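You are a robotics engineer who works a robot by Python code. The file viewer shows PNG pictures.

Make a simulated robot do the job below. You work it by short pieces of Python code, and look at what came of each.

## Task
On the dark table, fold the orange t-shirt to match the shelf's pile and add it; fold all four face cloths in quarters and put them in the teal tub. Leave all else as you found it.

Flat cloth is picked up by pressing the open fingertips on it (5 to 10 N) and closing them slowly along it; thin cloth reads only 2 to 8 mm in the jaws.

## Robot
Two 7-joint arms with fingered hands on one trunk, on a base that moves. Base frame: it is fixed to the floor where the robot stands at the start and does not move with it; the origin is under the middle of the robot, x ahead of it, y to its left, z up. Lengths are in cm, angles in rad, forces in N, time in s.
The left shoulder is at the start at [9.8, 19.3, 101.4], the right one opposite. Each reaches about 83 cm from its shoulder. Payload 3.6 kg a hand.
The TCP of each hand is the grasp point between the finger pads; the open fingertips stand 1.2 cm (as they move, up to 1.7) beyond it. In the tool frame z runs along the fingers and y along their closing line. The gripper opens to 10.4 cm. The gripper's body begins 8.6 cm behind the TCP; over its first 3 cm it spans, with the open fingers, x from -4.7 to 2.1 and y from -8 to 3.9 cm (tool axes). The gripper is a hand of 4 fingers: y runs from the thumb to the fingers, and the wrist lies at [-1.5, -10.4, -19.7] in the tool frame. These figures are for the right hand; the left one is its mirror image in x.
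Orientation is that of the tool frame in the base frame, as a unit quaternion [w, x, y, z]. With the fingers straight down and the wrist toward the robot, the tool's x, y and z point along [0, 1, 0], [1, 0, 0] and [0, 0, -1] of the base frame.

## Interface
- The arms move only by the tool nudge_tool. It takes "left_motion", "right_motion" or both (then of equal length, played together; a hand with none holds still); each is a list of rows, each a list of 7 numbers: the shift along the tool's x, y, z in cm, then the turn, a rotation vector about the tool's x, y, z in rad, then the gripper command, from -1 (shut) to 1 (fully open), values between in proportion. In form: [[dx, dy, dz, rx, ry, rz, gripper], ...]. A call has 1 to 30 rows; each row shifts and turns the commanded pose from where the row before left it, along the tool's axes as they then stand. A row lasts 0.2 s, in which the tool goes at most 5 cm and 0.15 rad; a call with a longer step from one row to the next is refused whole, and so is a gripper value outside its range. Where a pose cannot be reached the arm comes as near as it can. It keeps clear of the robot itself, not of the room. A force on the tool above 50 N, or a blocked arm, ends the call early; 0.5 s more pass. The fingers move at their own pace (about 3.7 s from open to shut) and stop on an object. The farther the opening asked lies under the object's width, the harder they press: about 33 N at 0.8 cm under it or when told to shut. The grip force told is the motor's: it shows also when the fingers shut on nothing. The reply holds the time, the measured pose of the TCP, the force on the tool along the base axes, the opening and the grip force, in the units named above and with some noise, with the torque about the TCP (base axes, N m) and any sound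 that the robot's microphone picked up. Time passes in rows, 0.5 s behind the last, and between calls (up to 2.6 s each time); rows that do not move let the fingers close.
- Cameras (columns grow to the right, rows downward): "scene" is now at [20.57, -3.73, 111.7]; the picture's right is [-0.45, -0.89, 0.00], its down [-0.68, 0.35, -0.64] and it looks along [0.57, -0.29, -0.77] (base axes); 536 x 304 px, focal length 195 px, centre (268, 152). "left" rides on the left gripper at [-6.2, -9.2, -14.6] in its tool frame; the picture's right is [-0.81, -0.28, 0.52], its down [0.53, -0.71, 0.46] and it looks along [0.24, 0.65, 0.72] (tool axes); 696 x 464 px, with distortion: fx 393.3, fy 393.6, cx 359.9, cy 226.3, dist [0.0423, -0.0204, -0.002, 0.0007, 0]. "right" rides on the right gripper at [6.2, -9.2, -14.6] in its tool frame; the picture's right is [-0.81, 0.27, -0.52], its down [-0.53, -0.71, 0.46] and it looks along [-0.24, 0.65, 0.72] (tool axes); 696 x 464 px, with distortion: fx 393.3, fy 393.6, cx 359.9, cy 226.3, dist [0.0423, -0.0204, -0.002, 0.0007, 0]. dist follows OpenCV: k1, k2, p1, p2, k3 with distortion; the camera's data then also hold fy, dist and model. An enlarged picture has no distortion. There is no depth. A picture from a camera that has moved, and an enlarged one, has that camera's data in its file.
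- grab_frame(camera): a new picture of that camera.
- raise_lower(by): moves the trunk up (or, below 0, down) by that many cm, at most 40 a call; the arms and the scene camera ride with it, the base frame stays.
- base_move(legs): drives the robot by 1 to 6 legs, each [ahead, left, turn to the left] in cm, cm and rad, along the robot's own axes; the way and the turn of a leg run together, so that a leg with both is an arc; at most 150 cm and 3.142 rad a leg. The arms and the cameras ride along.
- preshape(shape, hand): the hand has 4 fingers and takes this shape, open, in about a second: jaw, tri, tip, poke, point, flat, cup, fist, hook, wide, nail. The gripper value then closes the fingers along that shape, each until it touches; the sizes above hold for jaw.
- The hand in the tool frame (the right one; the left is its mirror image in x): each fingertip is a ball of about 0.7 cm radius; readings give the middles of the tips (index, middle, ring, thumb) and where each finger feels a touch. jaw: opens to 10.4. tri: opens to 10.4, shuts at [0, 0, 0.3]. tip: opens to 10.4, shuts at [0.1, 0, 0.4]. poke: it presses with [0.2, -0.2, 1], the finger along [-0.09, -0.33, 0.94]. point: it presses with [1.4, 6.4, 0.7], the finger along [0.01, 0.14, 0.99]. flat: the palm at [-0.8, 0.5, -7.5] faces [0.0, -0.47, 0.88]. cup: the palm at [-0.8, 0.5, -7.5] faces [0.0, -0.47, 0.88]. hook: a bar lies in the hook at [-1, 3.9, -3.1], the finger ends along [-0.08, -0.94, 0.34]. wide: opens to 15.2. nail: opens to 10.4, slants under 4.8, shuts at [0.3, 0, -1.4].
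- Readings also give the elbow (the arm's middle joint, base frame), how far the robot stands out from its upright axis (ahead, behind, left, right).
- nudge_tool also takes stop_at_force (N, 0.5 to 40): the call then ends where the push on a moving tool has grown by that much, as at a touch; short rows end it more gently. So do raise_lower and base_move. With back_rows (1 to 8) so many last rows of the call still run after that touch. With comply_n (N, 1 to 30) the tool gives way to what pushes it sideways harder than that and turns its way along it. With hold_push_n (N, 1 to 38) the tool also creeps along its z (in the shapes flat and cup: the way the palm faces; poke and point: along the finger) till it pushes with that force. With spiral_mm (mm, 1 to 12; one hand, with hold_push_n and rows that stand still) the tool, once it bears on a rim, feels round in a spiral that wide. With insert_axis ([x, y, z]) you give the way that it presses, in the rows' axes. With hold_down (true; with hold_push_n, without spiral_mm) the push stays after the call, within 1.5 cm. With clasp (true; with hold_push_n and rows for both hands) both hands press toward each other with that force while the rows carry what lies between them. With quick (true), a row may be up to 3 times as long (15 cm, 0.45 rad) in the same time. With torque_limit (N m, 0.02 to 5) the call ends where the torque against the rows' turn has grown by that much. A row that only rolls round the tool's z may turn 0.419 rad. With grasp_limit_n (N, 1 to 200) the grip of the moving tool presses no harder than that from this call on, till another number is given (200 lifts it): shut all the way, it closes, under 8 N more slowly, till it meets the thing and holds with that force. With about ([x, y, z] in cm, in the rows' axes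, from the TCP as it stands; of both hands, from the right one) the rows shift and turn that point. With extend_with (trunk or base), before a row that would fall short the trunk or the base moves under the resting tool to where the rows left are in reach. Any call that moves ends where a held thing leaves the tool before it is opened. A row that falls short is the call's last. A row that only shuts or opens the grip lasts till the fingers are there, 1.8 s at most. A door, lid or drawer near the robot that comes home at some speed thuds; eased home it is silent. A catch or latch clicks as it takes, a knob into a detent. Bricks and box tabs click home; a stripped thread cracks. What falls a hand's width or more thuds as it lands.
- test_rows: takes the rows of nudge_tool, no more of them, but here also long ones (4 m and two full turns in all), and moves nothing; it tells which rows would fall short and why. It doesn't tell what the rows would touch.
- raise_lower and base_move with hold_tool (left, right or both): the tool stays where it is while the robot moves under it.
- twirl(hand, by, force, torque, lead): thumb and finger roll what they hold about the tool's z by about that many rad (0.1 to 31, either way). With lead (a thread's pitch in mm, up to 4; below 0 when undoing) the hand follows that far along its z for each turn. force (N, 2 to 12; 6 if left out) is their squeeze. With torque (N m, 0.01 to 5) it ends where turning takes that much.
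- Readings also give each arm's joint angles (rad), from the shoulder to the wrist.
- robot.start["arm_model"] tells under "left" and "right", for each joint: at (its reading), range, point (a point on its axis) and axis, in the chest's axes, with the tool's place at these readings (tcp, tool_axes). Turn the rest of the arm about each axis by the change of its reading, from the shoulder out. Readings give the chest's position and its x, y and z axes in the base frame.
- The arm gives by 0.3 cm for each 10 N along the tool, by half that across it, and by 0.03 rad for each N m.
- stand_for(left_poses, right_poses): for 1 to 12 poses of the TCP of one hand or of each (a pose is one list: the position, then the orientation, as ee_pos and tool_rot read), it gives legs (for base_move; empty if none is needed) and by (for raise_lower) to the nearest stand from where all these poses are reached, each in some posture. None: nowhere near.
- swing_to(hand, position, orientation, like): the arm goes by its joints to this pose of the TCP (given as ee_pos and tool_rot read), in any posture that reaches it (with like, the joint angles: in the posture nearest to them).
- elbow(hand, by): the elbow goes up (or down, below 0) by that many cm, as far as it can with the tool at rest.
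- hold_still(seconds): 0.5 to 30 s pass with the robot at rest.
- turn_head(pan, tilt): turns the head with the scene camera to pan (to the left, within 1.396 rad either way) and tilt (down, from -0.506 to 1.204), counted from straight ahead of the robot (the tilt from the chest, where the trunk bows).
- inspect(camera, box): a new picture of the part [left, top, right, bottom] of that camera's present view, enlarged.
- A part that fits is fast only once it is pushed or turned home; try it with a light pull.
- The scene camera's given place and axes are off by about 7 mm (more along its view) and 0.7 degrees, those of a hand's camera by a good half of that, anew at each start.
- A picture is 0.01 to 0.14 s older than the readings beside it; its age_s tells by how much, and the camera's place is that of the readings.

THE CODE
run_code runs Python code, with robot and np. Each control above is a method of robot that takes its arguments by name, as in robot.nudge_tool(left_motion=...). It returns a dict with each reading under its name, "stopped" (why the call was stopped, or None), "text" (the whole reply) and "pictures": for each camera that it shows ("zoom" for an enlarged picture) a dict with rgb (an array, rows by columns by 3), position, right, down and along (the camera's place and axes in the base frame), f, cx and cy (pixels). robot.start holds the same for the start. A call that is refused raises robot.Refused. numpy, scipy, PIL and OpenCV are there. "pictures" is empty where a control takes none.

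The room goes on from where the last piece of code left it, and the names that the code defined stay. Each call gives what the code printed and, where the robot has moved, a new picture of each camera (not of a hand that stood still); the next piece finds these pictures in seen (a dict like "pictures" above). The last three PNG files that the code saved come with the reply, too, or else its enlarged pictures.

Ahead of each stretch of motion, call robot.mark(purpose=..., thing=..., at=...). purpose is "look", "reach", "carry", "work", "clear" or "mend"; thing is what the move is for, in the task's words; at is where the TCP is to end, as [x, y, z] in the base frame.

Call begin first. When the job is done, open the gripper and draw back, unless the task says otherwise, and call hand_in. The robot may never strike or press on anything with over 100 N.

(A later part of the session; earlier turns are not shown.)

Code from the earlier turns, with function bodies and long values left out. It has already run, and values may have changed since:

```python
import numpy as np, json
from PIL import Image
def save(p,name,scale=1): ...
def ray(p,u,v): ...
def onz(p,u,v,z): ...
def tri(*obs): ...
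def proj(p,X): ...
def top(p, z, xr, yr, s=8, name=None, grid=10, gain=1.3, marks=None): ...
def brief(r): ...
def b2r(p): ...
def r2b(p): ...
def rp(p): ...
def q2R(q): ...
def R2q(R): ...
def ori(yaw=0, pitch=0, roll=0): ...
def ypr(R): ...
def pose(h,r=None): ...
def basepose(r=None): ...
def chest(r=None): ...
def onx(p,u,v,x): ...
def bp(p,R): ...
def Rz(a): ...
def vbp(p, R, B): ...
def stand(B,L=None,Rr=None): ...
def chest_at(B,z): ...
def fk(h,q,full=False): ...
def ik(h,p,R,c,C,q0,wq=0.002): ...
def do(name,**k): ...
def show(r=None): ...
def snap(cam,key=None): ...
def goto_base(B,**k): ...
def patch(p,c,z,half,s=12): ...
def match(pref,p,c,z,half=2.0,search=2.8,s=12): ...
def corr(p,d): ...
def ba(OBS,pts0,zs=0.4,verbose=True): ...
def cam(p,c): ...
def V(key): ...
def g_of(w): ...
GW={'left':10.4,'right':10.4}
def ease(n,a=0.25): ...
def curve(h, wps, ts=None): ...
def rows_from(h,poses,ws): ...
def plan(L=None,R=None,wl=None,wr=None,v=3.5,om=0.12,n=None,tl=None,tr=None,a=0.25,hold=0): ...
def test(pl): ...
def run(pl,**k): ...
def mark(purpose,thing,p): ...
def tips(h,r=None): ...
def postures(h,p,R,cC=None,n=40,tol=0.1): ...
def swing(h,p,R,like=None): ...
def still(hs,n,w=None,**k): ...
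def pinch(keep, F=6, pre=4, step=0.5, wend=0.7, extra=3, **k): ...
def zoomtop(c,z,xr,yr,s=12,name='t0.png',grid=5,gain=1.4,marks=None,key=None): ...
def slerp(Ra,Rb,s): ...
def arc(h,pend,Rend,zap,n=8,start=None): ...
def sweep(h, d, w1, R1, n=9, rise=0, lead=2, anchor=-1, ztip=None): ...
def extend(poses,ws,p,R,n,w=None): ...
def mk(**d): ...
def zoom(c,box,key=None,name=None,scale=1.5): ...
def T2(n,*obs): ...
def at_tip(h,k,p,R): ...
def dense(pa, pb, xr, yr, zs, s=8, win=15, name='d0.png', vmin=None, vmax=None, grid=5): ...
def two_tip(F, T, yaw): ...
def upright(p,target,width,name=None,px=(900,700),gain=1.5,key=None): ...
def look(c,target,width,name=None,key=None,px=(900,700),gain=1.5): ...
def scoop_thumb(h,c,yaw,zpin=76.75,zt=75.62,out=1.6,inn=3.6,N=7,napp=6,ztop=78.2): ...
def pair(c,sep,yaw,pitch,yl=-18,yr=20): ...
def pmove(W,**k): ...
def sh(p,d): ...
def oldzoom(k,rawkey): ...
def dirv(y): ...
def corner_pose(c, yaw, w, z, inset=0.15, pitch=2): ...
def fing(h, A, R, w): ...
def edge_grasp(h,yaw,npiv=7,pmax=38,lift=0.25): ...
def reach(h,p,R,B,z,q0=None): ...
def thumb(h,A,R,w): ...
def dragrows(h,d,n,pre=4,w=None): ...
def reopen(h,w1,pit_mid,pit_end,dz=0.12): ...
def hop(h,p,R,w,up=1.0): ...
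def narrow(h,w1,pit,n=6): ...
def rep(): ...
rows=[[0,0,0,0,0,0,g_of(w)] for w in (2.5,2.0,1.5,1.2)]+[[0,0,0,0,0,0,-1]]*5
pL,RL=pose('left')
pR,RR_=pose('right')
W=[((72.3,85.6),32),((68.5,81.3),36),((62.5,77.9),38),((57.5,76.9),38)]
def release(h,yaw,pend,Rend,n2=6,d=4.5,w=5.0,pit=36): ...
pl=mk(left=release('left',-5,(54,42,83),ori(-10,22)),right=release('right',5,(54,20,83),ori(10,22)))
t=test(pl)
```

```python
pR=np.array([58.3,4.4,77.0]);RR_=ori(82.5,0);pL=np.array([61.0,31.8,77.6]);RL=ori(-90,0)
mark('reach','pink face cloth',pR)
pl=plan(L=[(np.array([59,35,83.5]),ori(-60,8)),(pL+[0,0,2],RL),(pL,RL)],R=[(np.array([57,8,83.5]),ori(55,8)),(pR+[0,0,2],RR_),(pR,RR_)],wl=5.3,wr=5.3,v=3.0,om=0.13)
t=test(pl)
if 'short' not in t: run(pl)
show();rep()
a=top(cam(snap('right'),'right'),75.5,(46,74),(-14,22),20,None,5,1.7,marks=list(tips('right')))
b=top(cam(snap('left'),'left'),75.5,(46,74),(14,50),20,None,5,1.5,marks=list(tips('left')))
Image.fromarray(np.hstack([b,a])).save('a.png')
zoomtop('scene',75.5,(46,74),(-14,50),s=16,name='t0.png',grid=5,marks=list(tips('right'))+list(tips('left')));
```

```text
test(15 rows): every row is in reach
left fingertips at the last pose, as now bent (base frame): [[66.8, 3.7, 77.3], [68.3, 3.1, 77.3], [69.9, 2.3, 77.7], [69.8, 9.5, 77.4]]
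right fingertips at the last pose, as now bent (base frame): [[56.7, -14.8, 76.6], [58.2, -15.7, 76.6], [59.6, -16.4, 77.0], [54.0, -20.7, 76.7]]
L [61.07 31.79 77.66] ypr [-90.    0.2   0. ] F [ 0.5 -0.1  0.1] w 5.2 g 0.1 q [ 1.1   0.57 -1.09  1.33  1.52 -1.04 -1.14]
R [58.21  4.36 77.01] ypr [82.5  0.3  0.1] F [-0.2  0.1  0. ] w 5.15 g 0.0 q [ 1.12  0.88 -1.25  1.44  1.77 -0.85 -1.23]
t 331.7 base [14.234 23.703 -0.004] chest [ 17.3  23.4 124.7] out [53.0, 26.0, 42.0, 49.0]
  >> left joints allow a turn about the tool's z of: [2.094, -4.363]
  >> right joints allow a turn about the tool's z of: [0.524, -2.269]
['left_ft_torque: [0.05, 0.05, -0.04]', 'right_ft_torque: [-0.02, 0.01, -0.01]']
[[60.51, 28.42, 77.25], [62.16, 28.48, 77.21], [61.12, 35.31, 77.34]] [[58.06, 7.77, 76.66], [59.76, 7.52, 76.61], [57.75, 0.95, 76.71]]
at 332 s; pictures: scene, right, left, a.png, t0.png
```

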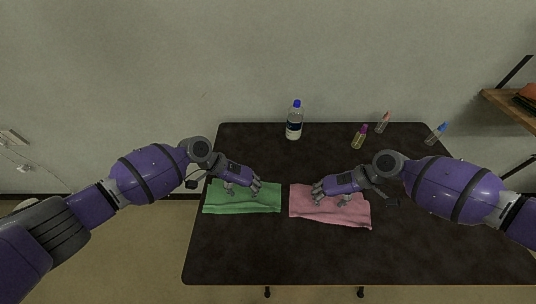

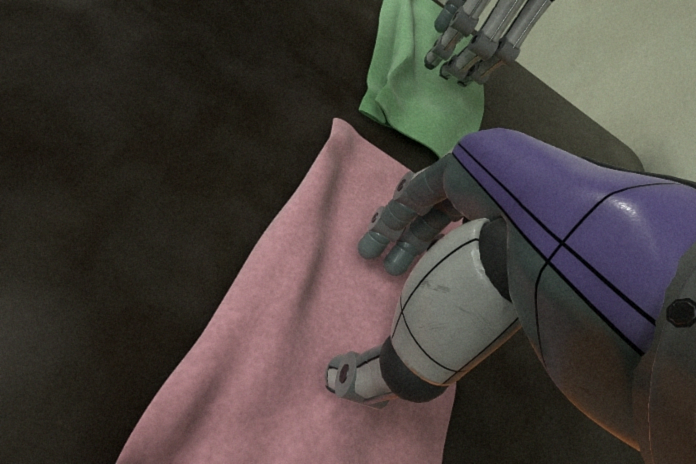

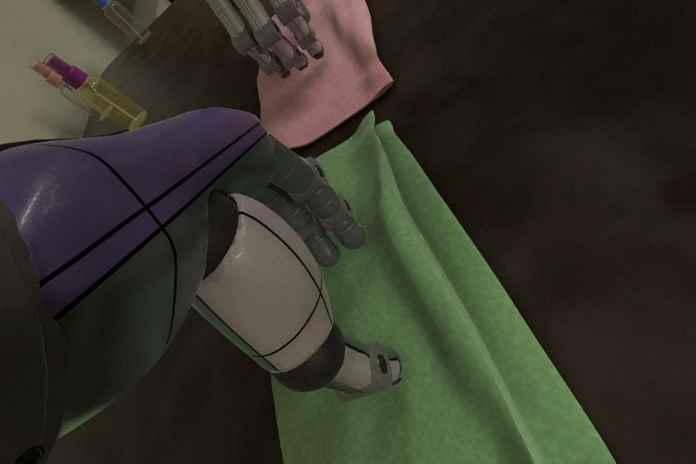

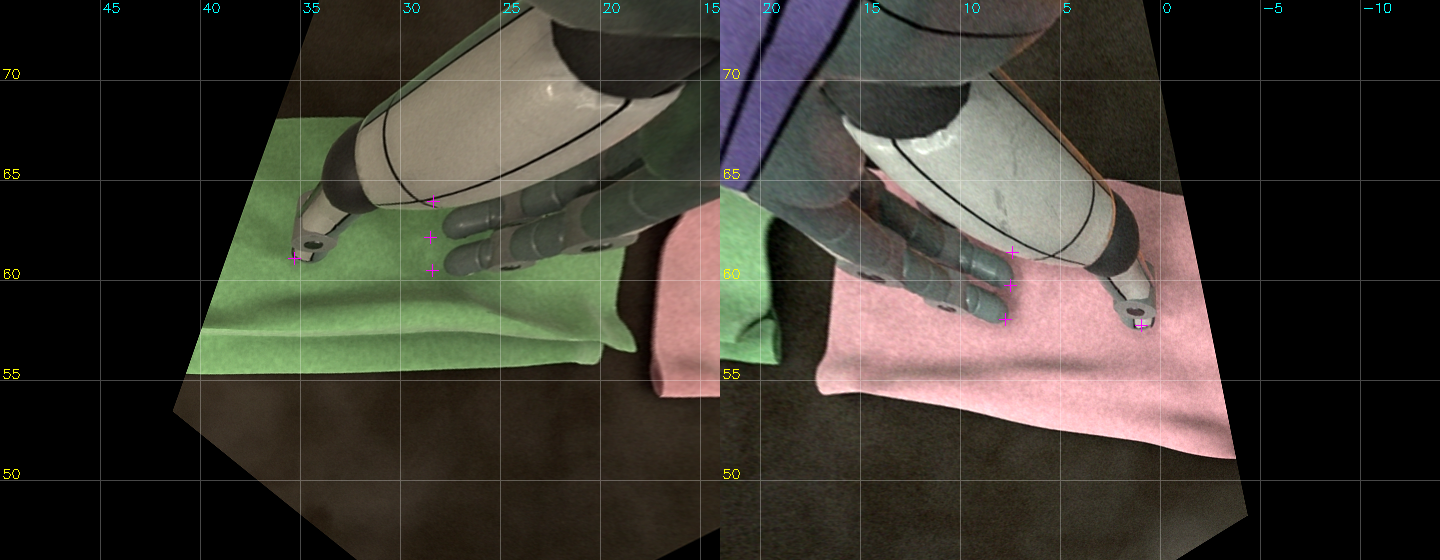

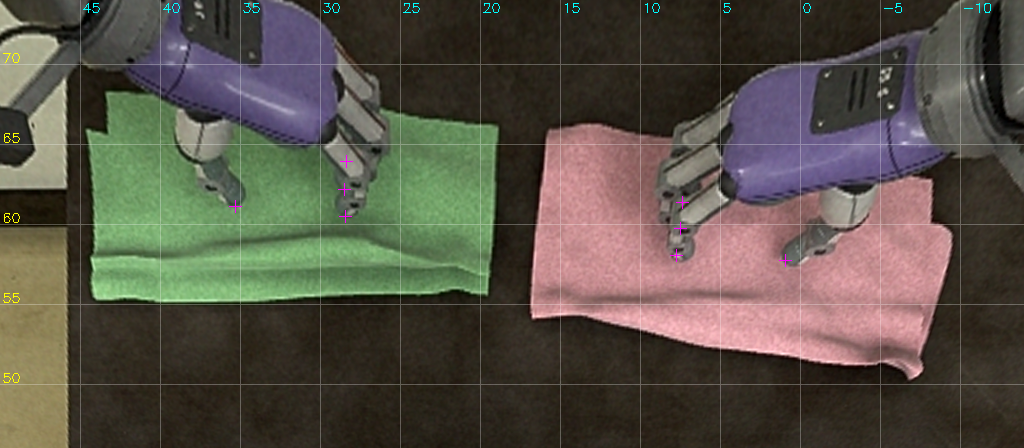

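```python
mark('work','pink face cloth',(58.3,4.4,76.3))
r=pinch({'right':0},F=8,pre=4,step=0.45,extra=4,grasp_limit_n=16)
show();rep()
zoomtop('scene',75.5,(46,74),(-14,22),s=20,name='t0.png',grid=5);
look('right',pose('right')[0]+[-2,0,0],18,'b.png',gain=1.7);
```

```text
L [61.03 31.8  77.7 ] ypr [-90.    0.2   0. ] F [ 0.3 -0.3  0.2] w 5.2 g 0.1 q [ 1.1   0.57 -1.09  1.33  1.51 -1.04 -1.14]
R [58.39  4.56 76.11] ypr [82.3  0.6 -0.1] F [-0.7 -0.1  8.1] w 1.12 g 16.1 q [ 1.1   0.86 -1.24  1.41  1.78 -0.84 -1.26]
t 338.2 base [14.234 23.703 -0.004] chest [ 17.3  23.5 124.7] out [53.0, 26.0, 42.0, 48.0]
  >> left_mean force: [0.11, -0.41, 0.05]
  >> right_mean force: [-0.05, 0.7, 6.91]
  >> right joints allow a turn about the tool's z of: [0.524, -2.269]
['left_ft_torque: [0.07, 0.01, -0.03]', 'right_ft_torque: [0.08, -0.05, -0.01]']
[[60.47, 28.42, 77.29], [62.12, 28.48, 77.25], [61.07, 35.31, 77.38]] [[58.01, 5.71, 75.88], [59.62, 5.66, 75.75], [58.28, 4.19, 76.12]]
at 338 s; pictures: scene, right, t0.png, b.png
```

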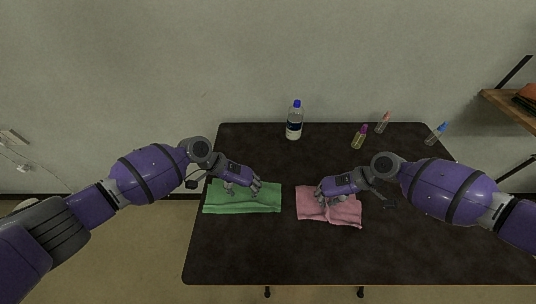

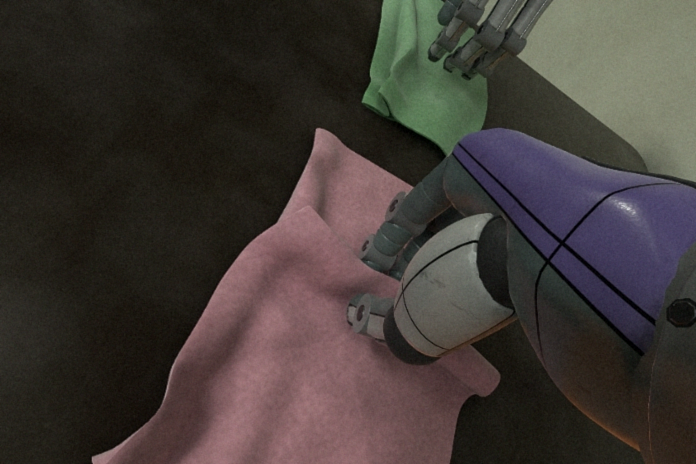

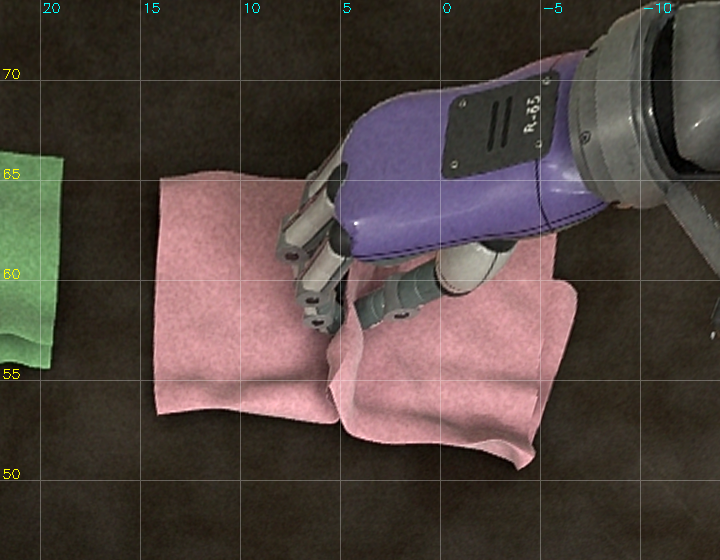

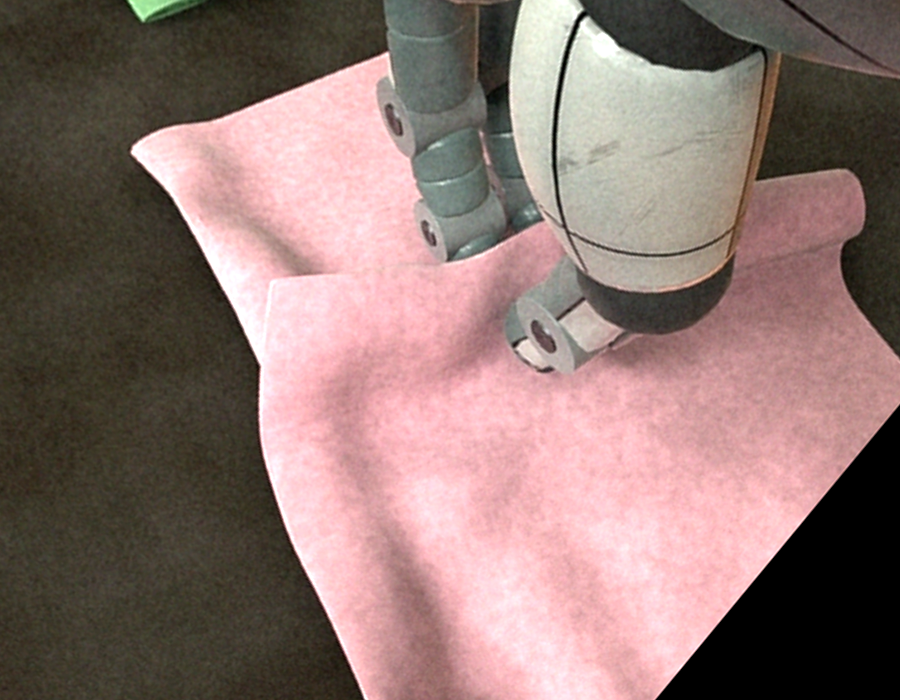

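```python
pR,RR_=pose('right')
mark('work','pink face cloth',(66,3,89))
pl=plan(R=[(pR+[0,0,4],ori(82,2)),(pR+[0.5,0,10.5],ori(76,8)),(np.array([62.5,3.5,89]),ori(38,20)),(np.array([66,3,89]),ori(3,28))],wr=0,v=1.8,om=0.11)
t=test(pl)
if 'short' not in t: run(pl)
show()
look('scene',(66,3,83),26,'a.png');look('right',(66,3,83),24,'b.png',gain=1.7);look('left',(66,3,83),24,'c.png');
```

```text
test(36 rows): every row is in reach
right fingertips at the last pose, as now bent (base frame): [[63.4, -21.9, 88.9], [62.9, -23.6, 88.9], [62.1, -24.9, 88.9], [61.9, -21.9, 88.4]]
L [61.07 31.78 77.68] ypr [-90.    0.2   0. ] F [ 0.2 -0.2  0. ] w 5.2 g 0.0 q [ 1.1   0.57 -1.08  1.33  1.51 -1.04 -1.14]
R [65.93  2.92 88.56] ypr [ 3.5 27.8 -0.8] F [-0.7 -0.8  0.7] w 0.81 g 15.7 q [ 0.44  0.73 -0.48  2.03 -0.11 -0.81  0.88]
t 346.4 base [14.234 23.703 -0.004] chest [ 17.3  23.4 124.6] out [55.0, 26.0, 42.0, 47.0]
  >> right joints allow a turn about the tool's z of: [2.443, -0.873]
at 347 s; pictures: scene, right, a.png, b.png, c.png
```

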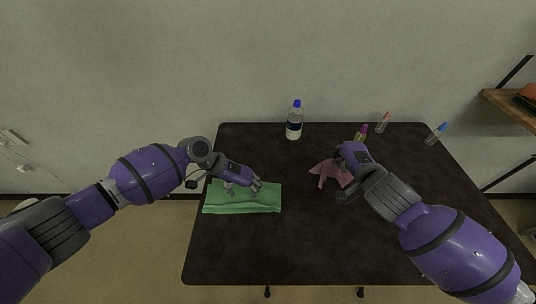

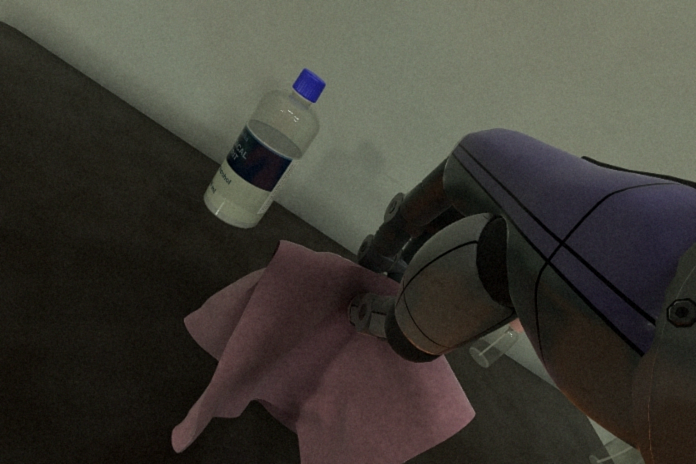

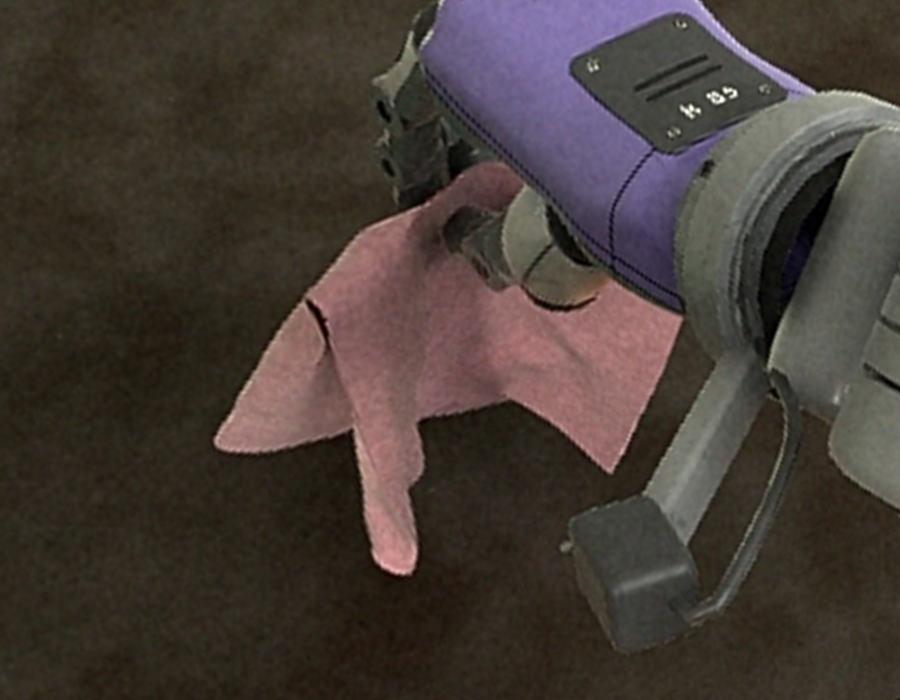

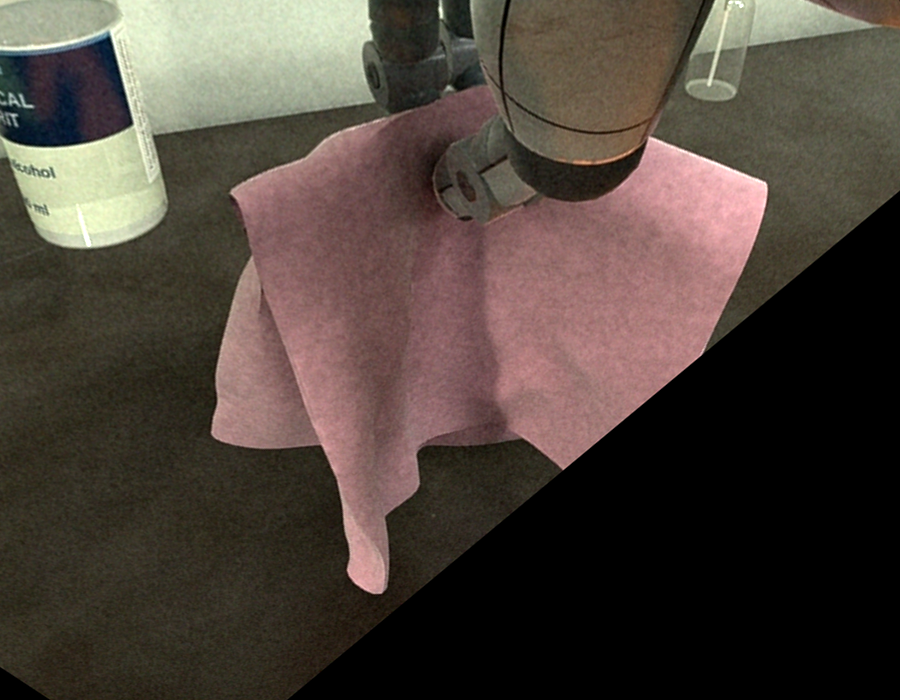

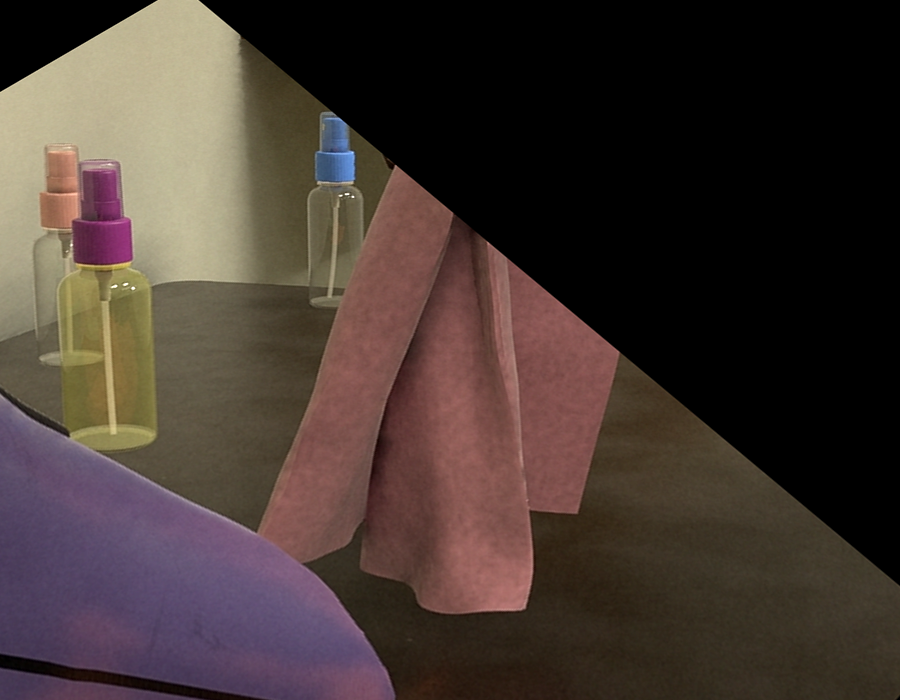

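```python
mark('work','pink face cloth',(50.5,3,77.1))
W=[((65.5,86.3),30),((62,83.6),34),((57.5,80.2),37),((53,77.7),38),((50.5,77.1),38)]
pl=plan(R=[(np.array([x,3.0,z]),ori(3,p)) for (x,z),p in W],wr=0,v=1.7,om=0.07)
t=test(pl)
if 'short' not in t: run(pl)
show()
zoomtop('scene',75.6,(42,70),(-14,20),s=22,name='t0.png',grid=5);
look('right',(54,3,76),22,'b.png',gain=1.7);look('left',(55,3,76),22,'c.png');
```

```text
test(16 rows): every row is in reach
right fingertips at the last pose, as now bent (base frame): [[49.1, -15.9, 77.6], [48.5, -17.5, 77.6], [47.5, -18.8, 77.5], [47.7, -16.0, 76.8]]
L [61.06 31.79 77.69] ypr [-90.    0.2   0. ] F [ 0.3 -0.3 -0.1] w 5.2 g 0.1 q [ 1.11  0.57 -1.08  1.33  1.51 -1.04 -1.14]
R [50.39  3.1  77.11] ypr [ 2.9 37.8  0. ] F [-0.8 -1.8  1.3] w 0.78 g 15.8 q [-0.26  0.12  0.02  1.92 -0.92  0.04  1.02]
t 350.8 base [14.234 23.703 -0.004] chest [ 17.3  23.4 124.6] out [53.0, 26.0, 42.0, 31.0]
  >> right joints allow a turn about the tool's z of: [0.175, -1.222]
at 351 s; pictures: scene, right, t0.png, b.png, c.png
```

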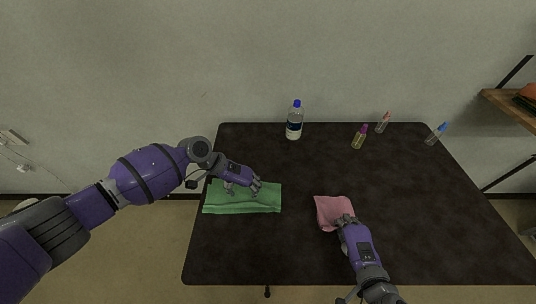

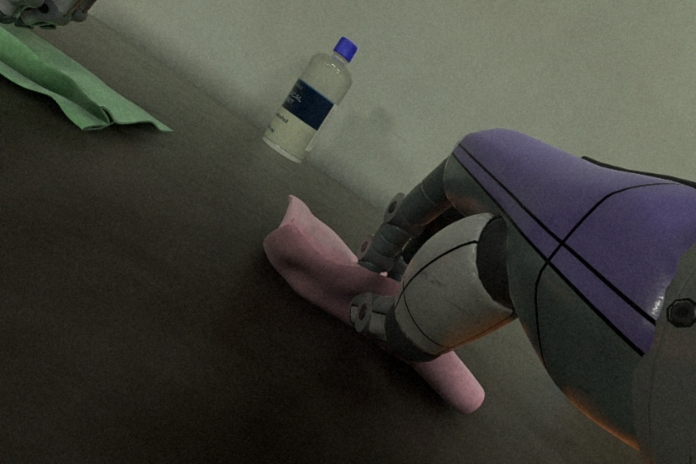

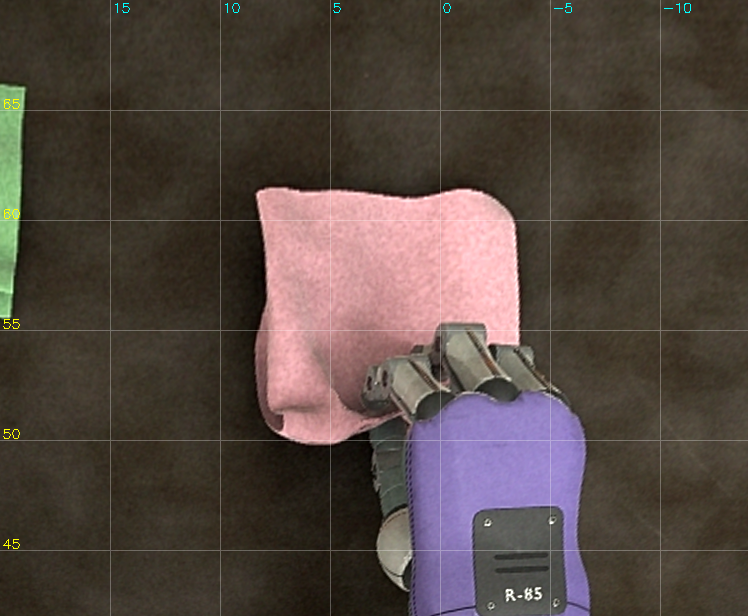

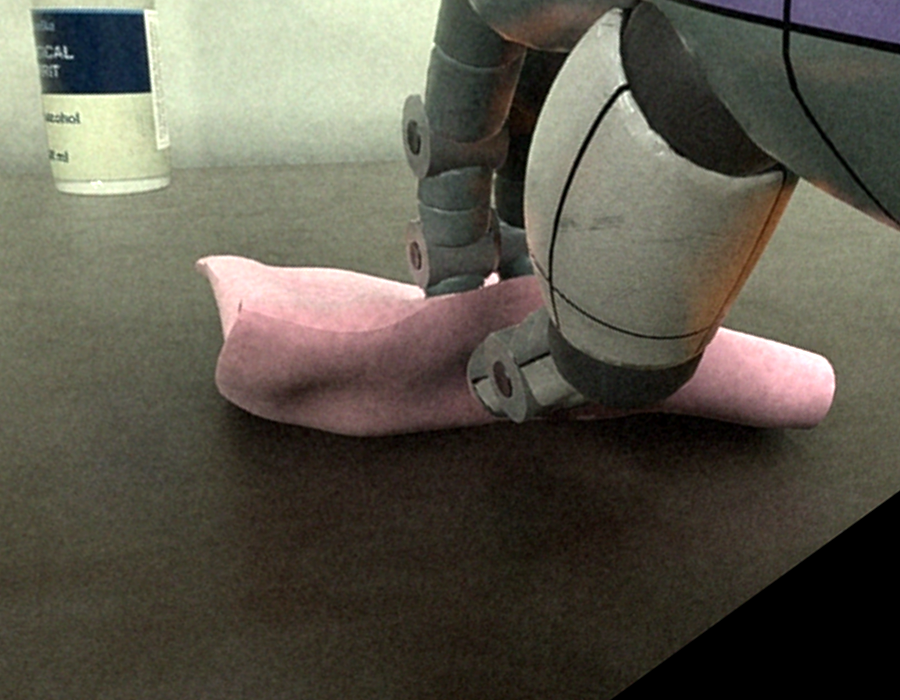

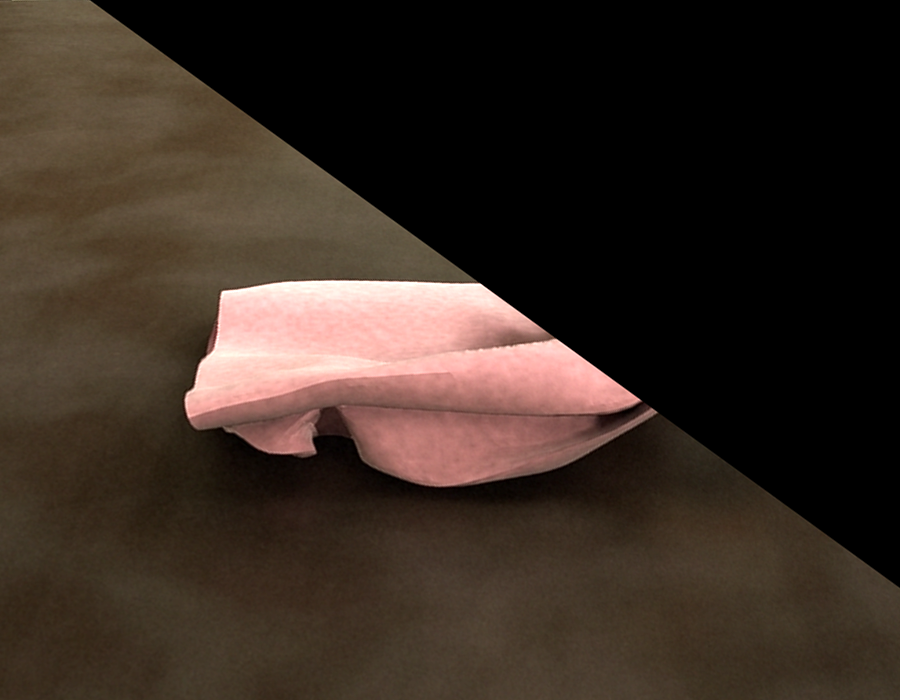

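```python
mark('work','green face cloth',(60.6,31.6,76.3))
pl=plan(L=[(np.array([60.6,31.6,76.9]),ori(-90,0))],wl=5.3,n=3)
run(pl)
r=pinch({'left':0},F=8,pre=3,step=0.45,extra=4,grasp_limit_n=16)
show();rep()
zoomtop('scene',75.5,(46,74),(14,50),s=20,name='t0.png',grid=5);
look('left',pose('left')[0]+[-2,0,0],18,'b.png',gain=1.6);
```

```text
L [60.7  31.46 76.23] ypr [-89.9  -0.    0.1] F [ 0.8 -0.1  8.4] w 0.78 g 15.4 q [ 1.08  0.55 -1.09  1.3   1.5  -1.02 -1.16]
R [50.42  3.11 77.14] ypr [ 2.9 37.8  0. ] F [-0.8 -1.7  0.9] w 0.78 g 16.4 q [-0.26  0.12  0.02  1.92 -0.92  0.04  1.03]
t 358.1 base [14.234 23.703 -0.004] chest [ 17.3  23.4 124.6] out [53.0, 26.0, 41.0, 31.0]
  >> left_mean force: [0.02, -0.48, 7.29]
  >> right_mean force: [-1.44, -1.25, 1.2]
  >> left joints allow a turn about the tool's z of: [1.571, -4.363]
['left_ft_torque: [-0.01, 0.11, -0.03]', 'right_ft_torque: [0.12, 0.05, 0.22]']
[[60.12, 30.35, 75.99], [61.81, 30.57, 75.92], [60.62, 31.74, 76.24]] [[51.43, 3.8, 77.61], [51.55, 2.13, 77.57], [50.2, 3.04, 76.83]]
at 358 s; pictures: scene, left, t0.png, b.png
```

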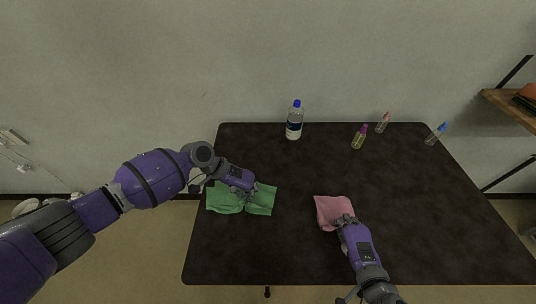

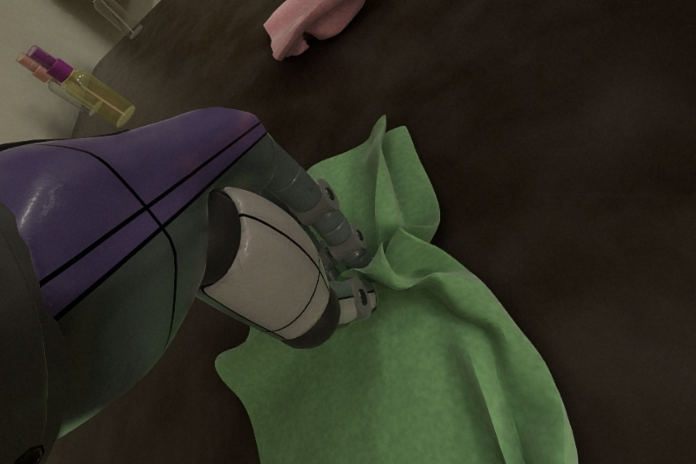

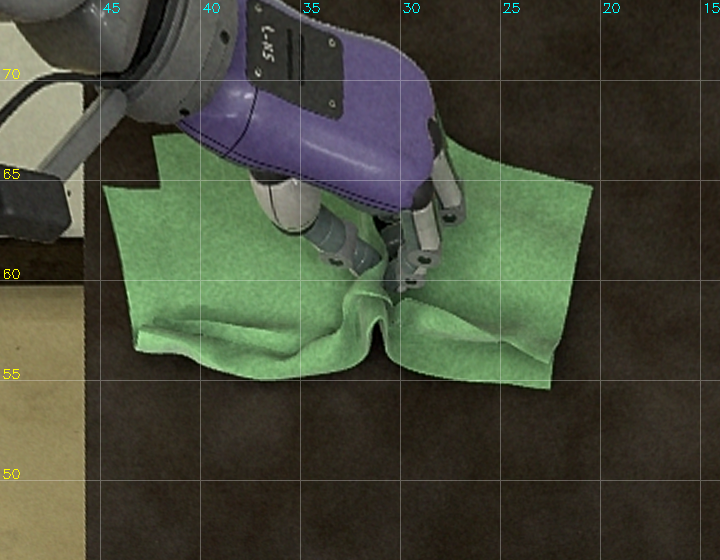

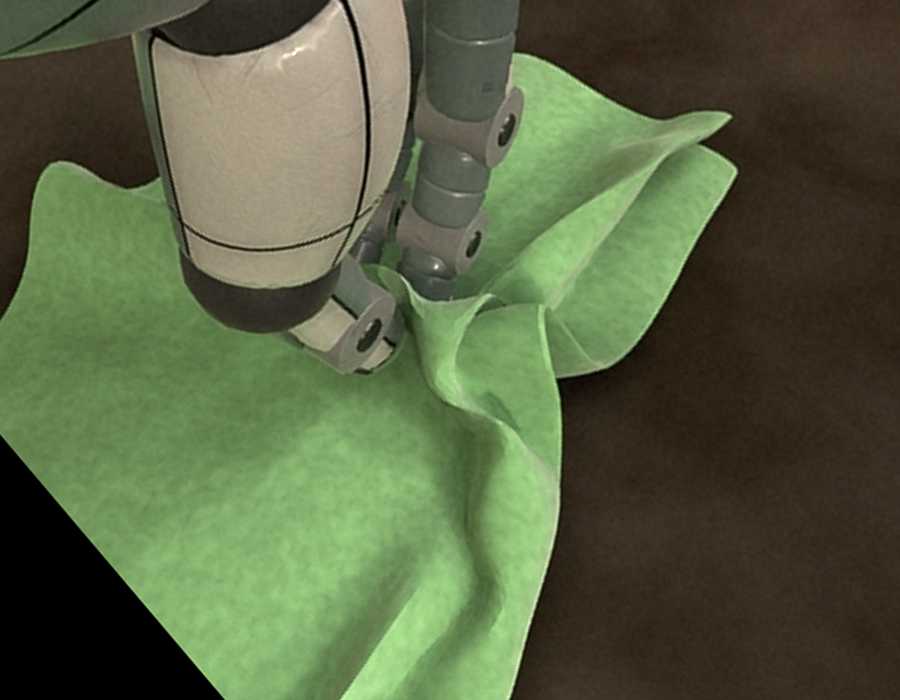

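```python
pL,RL=pose('left')
mark('work','green face cloth',(66,31,89))
run(plan(L=[(pL+[0,0,5],ori(-90,0))],wl=0,v=1.5))
show()
look('scene',(61,31,78),30,'a.png');look('left',(60,31,78),22,'b.png',gain=1.6);look('right',(60,31,78),26,'c.png',gain=1.9);
```

```text
L [60.61 31.64 80.91] ypr [-89.9  -0.2   0.1] F [ 0.2 -0.4 -0.5] w 0.75 g 15.7 q [ 1.13  0.62 -1.07  1.45  1.48 -1.08 -1.03]
R [50.46  3.11 77.14] ypr [ 2.9 37.8  0. ] F [-0.7 -1.8  0.9] w 0.78 g 16.1 q [-0.26  0.12  0.02  1.92 -0.92  0.04  1.03]
t 359.5 base [14.234 23.703 -0.004] chest [ 17.4  23.4 124.6] out [53.0, 26.0, 43.0, 31.0]
  >> left joints allow a turn about the tool's z of: [2.269, -3.316]
at 364 s; pictures: scene, left, a.png, b.png, c.png
```

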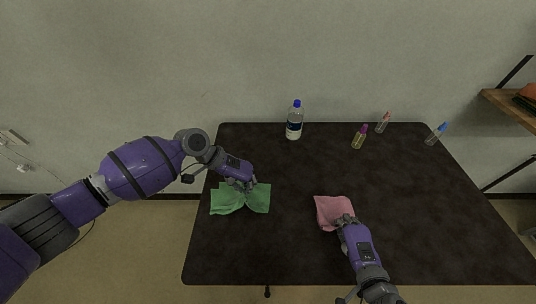

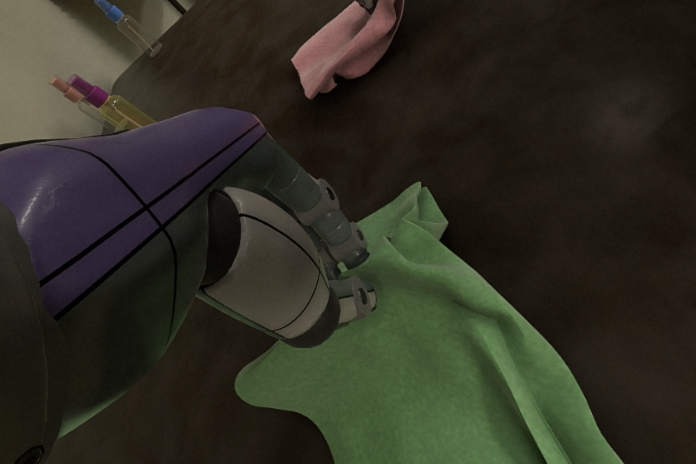

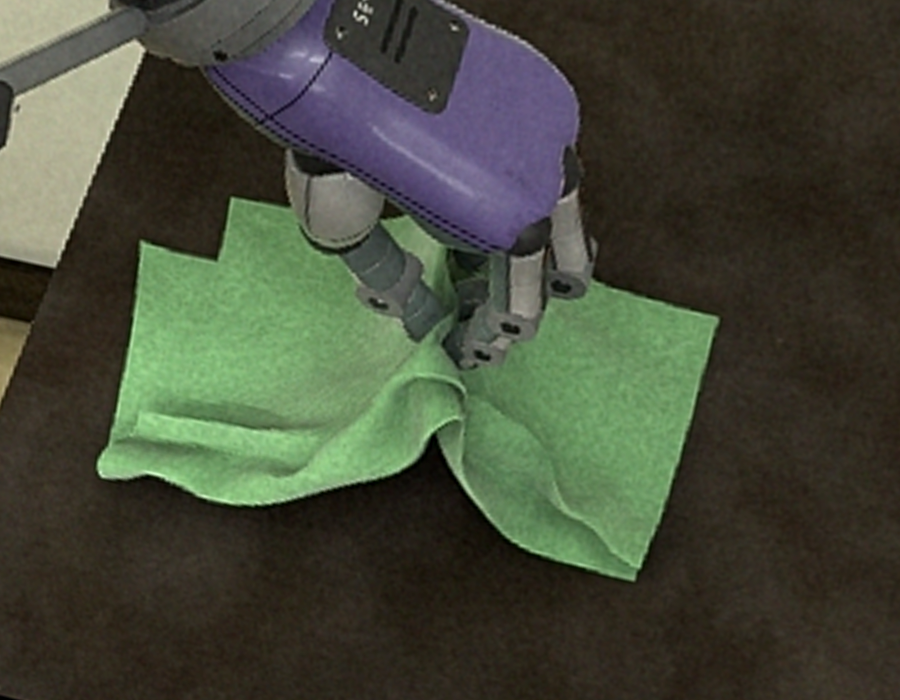

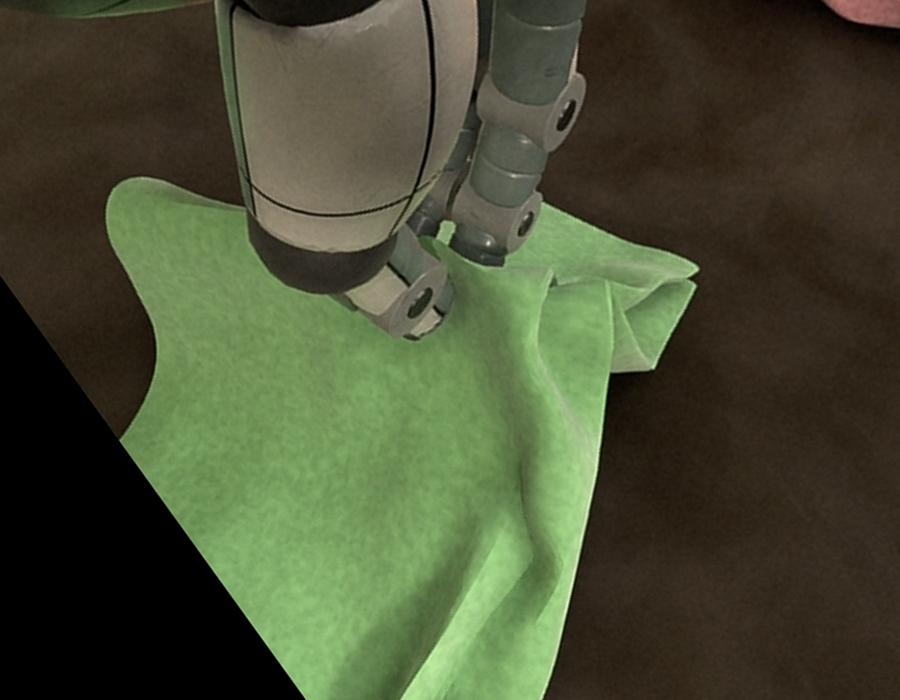

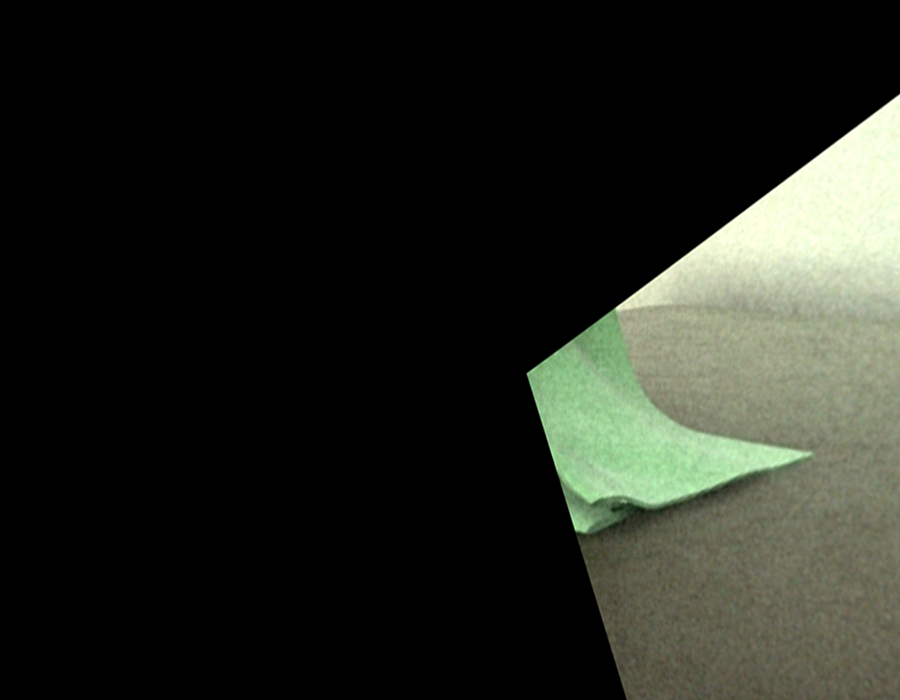

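```python
zoomtop('scene',75.3,(46,74),(14,50),s=20,name='t0.png',grid=5);
look('scene',(59,31.5,78),12,'a.png',gain=2.2);
```

```text
at 364 s; pictures: t0.png, a.png
```

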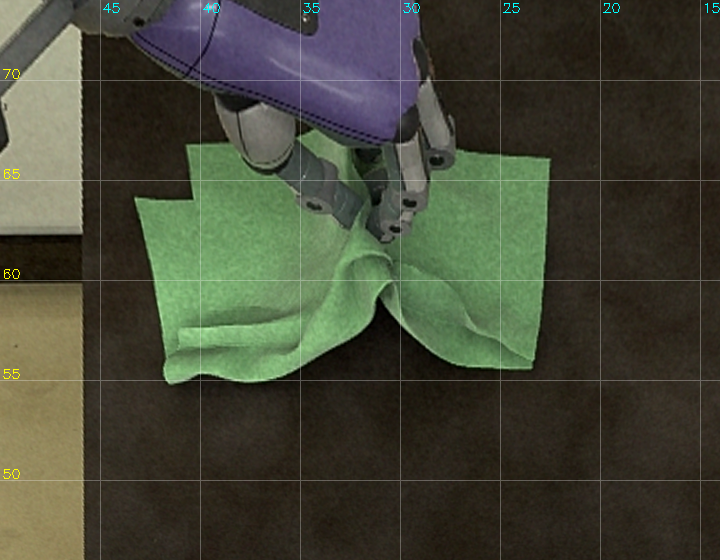

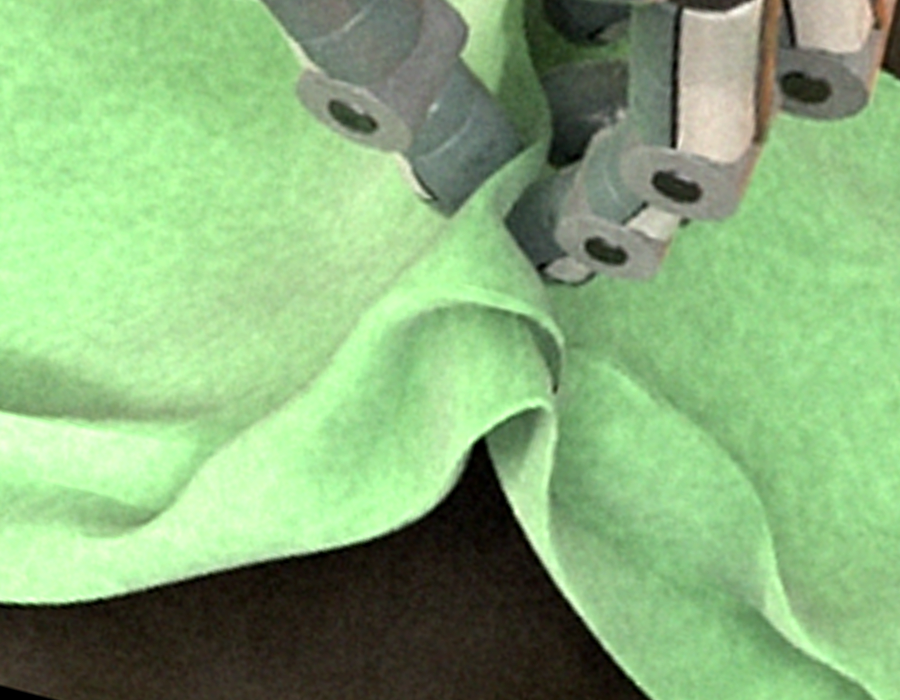

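```python
pL,RL=pose('left')
pl=plan(L=[(pL+[0.3,0,6],ori(-84,2)),(np.array([63.5,31,89.5]),ori(-45,6)),(np.array([67,30.5,89.5]),ori(-3,10))],wl=0,v=1.8,om=0.11)
t=test(pl)
if 'short' not in t: run(pl)
show()
look('scene',(67,30.5,83),26,'a.png');look('left',(67,30.5,83),24,'b.png',gain=1.6);look('right',(67,30.5,81),26,'c.png',gain=1.9);
```

```text
test(22 rows): every row is in reach
left fingertips at the last pose, as now bent (base frame): [[74.3, 2.0, 89.4], [74.8, 3.6, 89.3], [75.3, 5.2, 89.6], [73.3, 3.0, 89.4]]
L [66.95 30.42 89.46] ypr [-3.2 10.  -0.1] F [-0.1 -0.6 -0.5] w 0.68 g 16.5 q [ 0.92  0.48 -0.86  1.92  0.11 -1.35  0.89]
R [50.44  3.11 77.12] ypr [ 2.9 37.8  0. ] F [-0.7 -1.8  1.1] w 0.78 g 15.9 q [-0.26  0.12  0.02  1.92 -0.92  0.03  1.03]
t 369.1 base [14.234 23.703 -0.004] chest [ 17.4  23.4 124.6] out [57.0, 26.0, 39.0, 31.0]
  >> left joints allow a turn about the tool's z of: [3.84, -1.745]
at 370 s; pictures: scene, left, a.png, b.png, c.png
```

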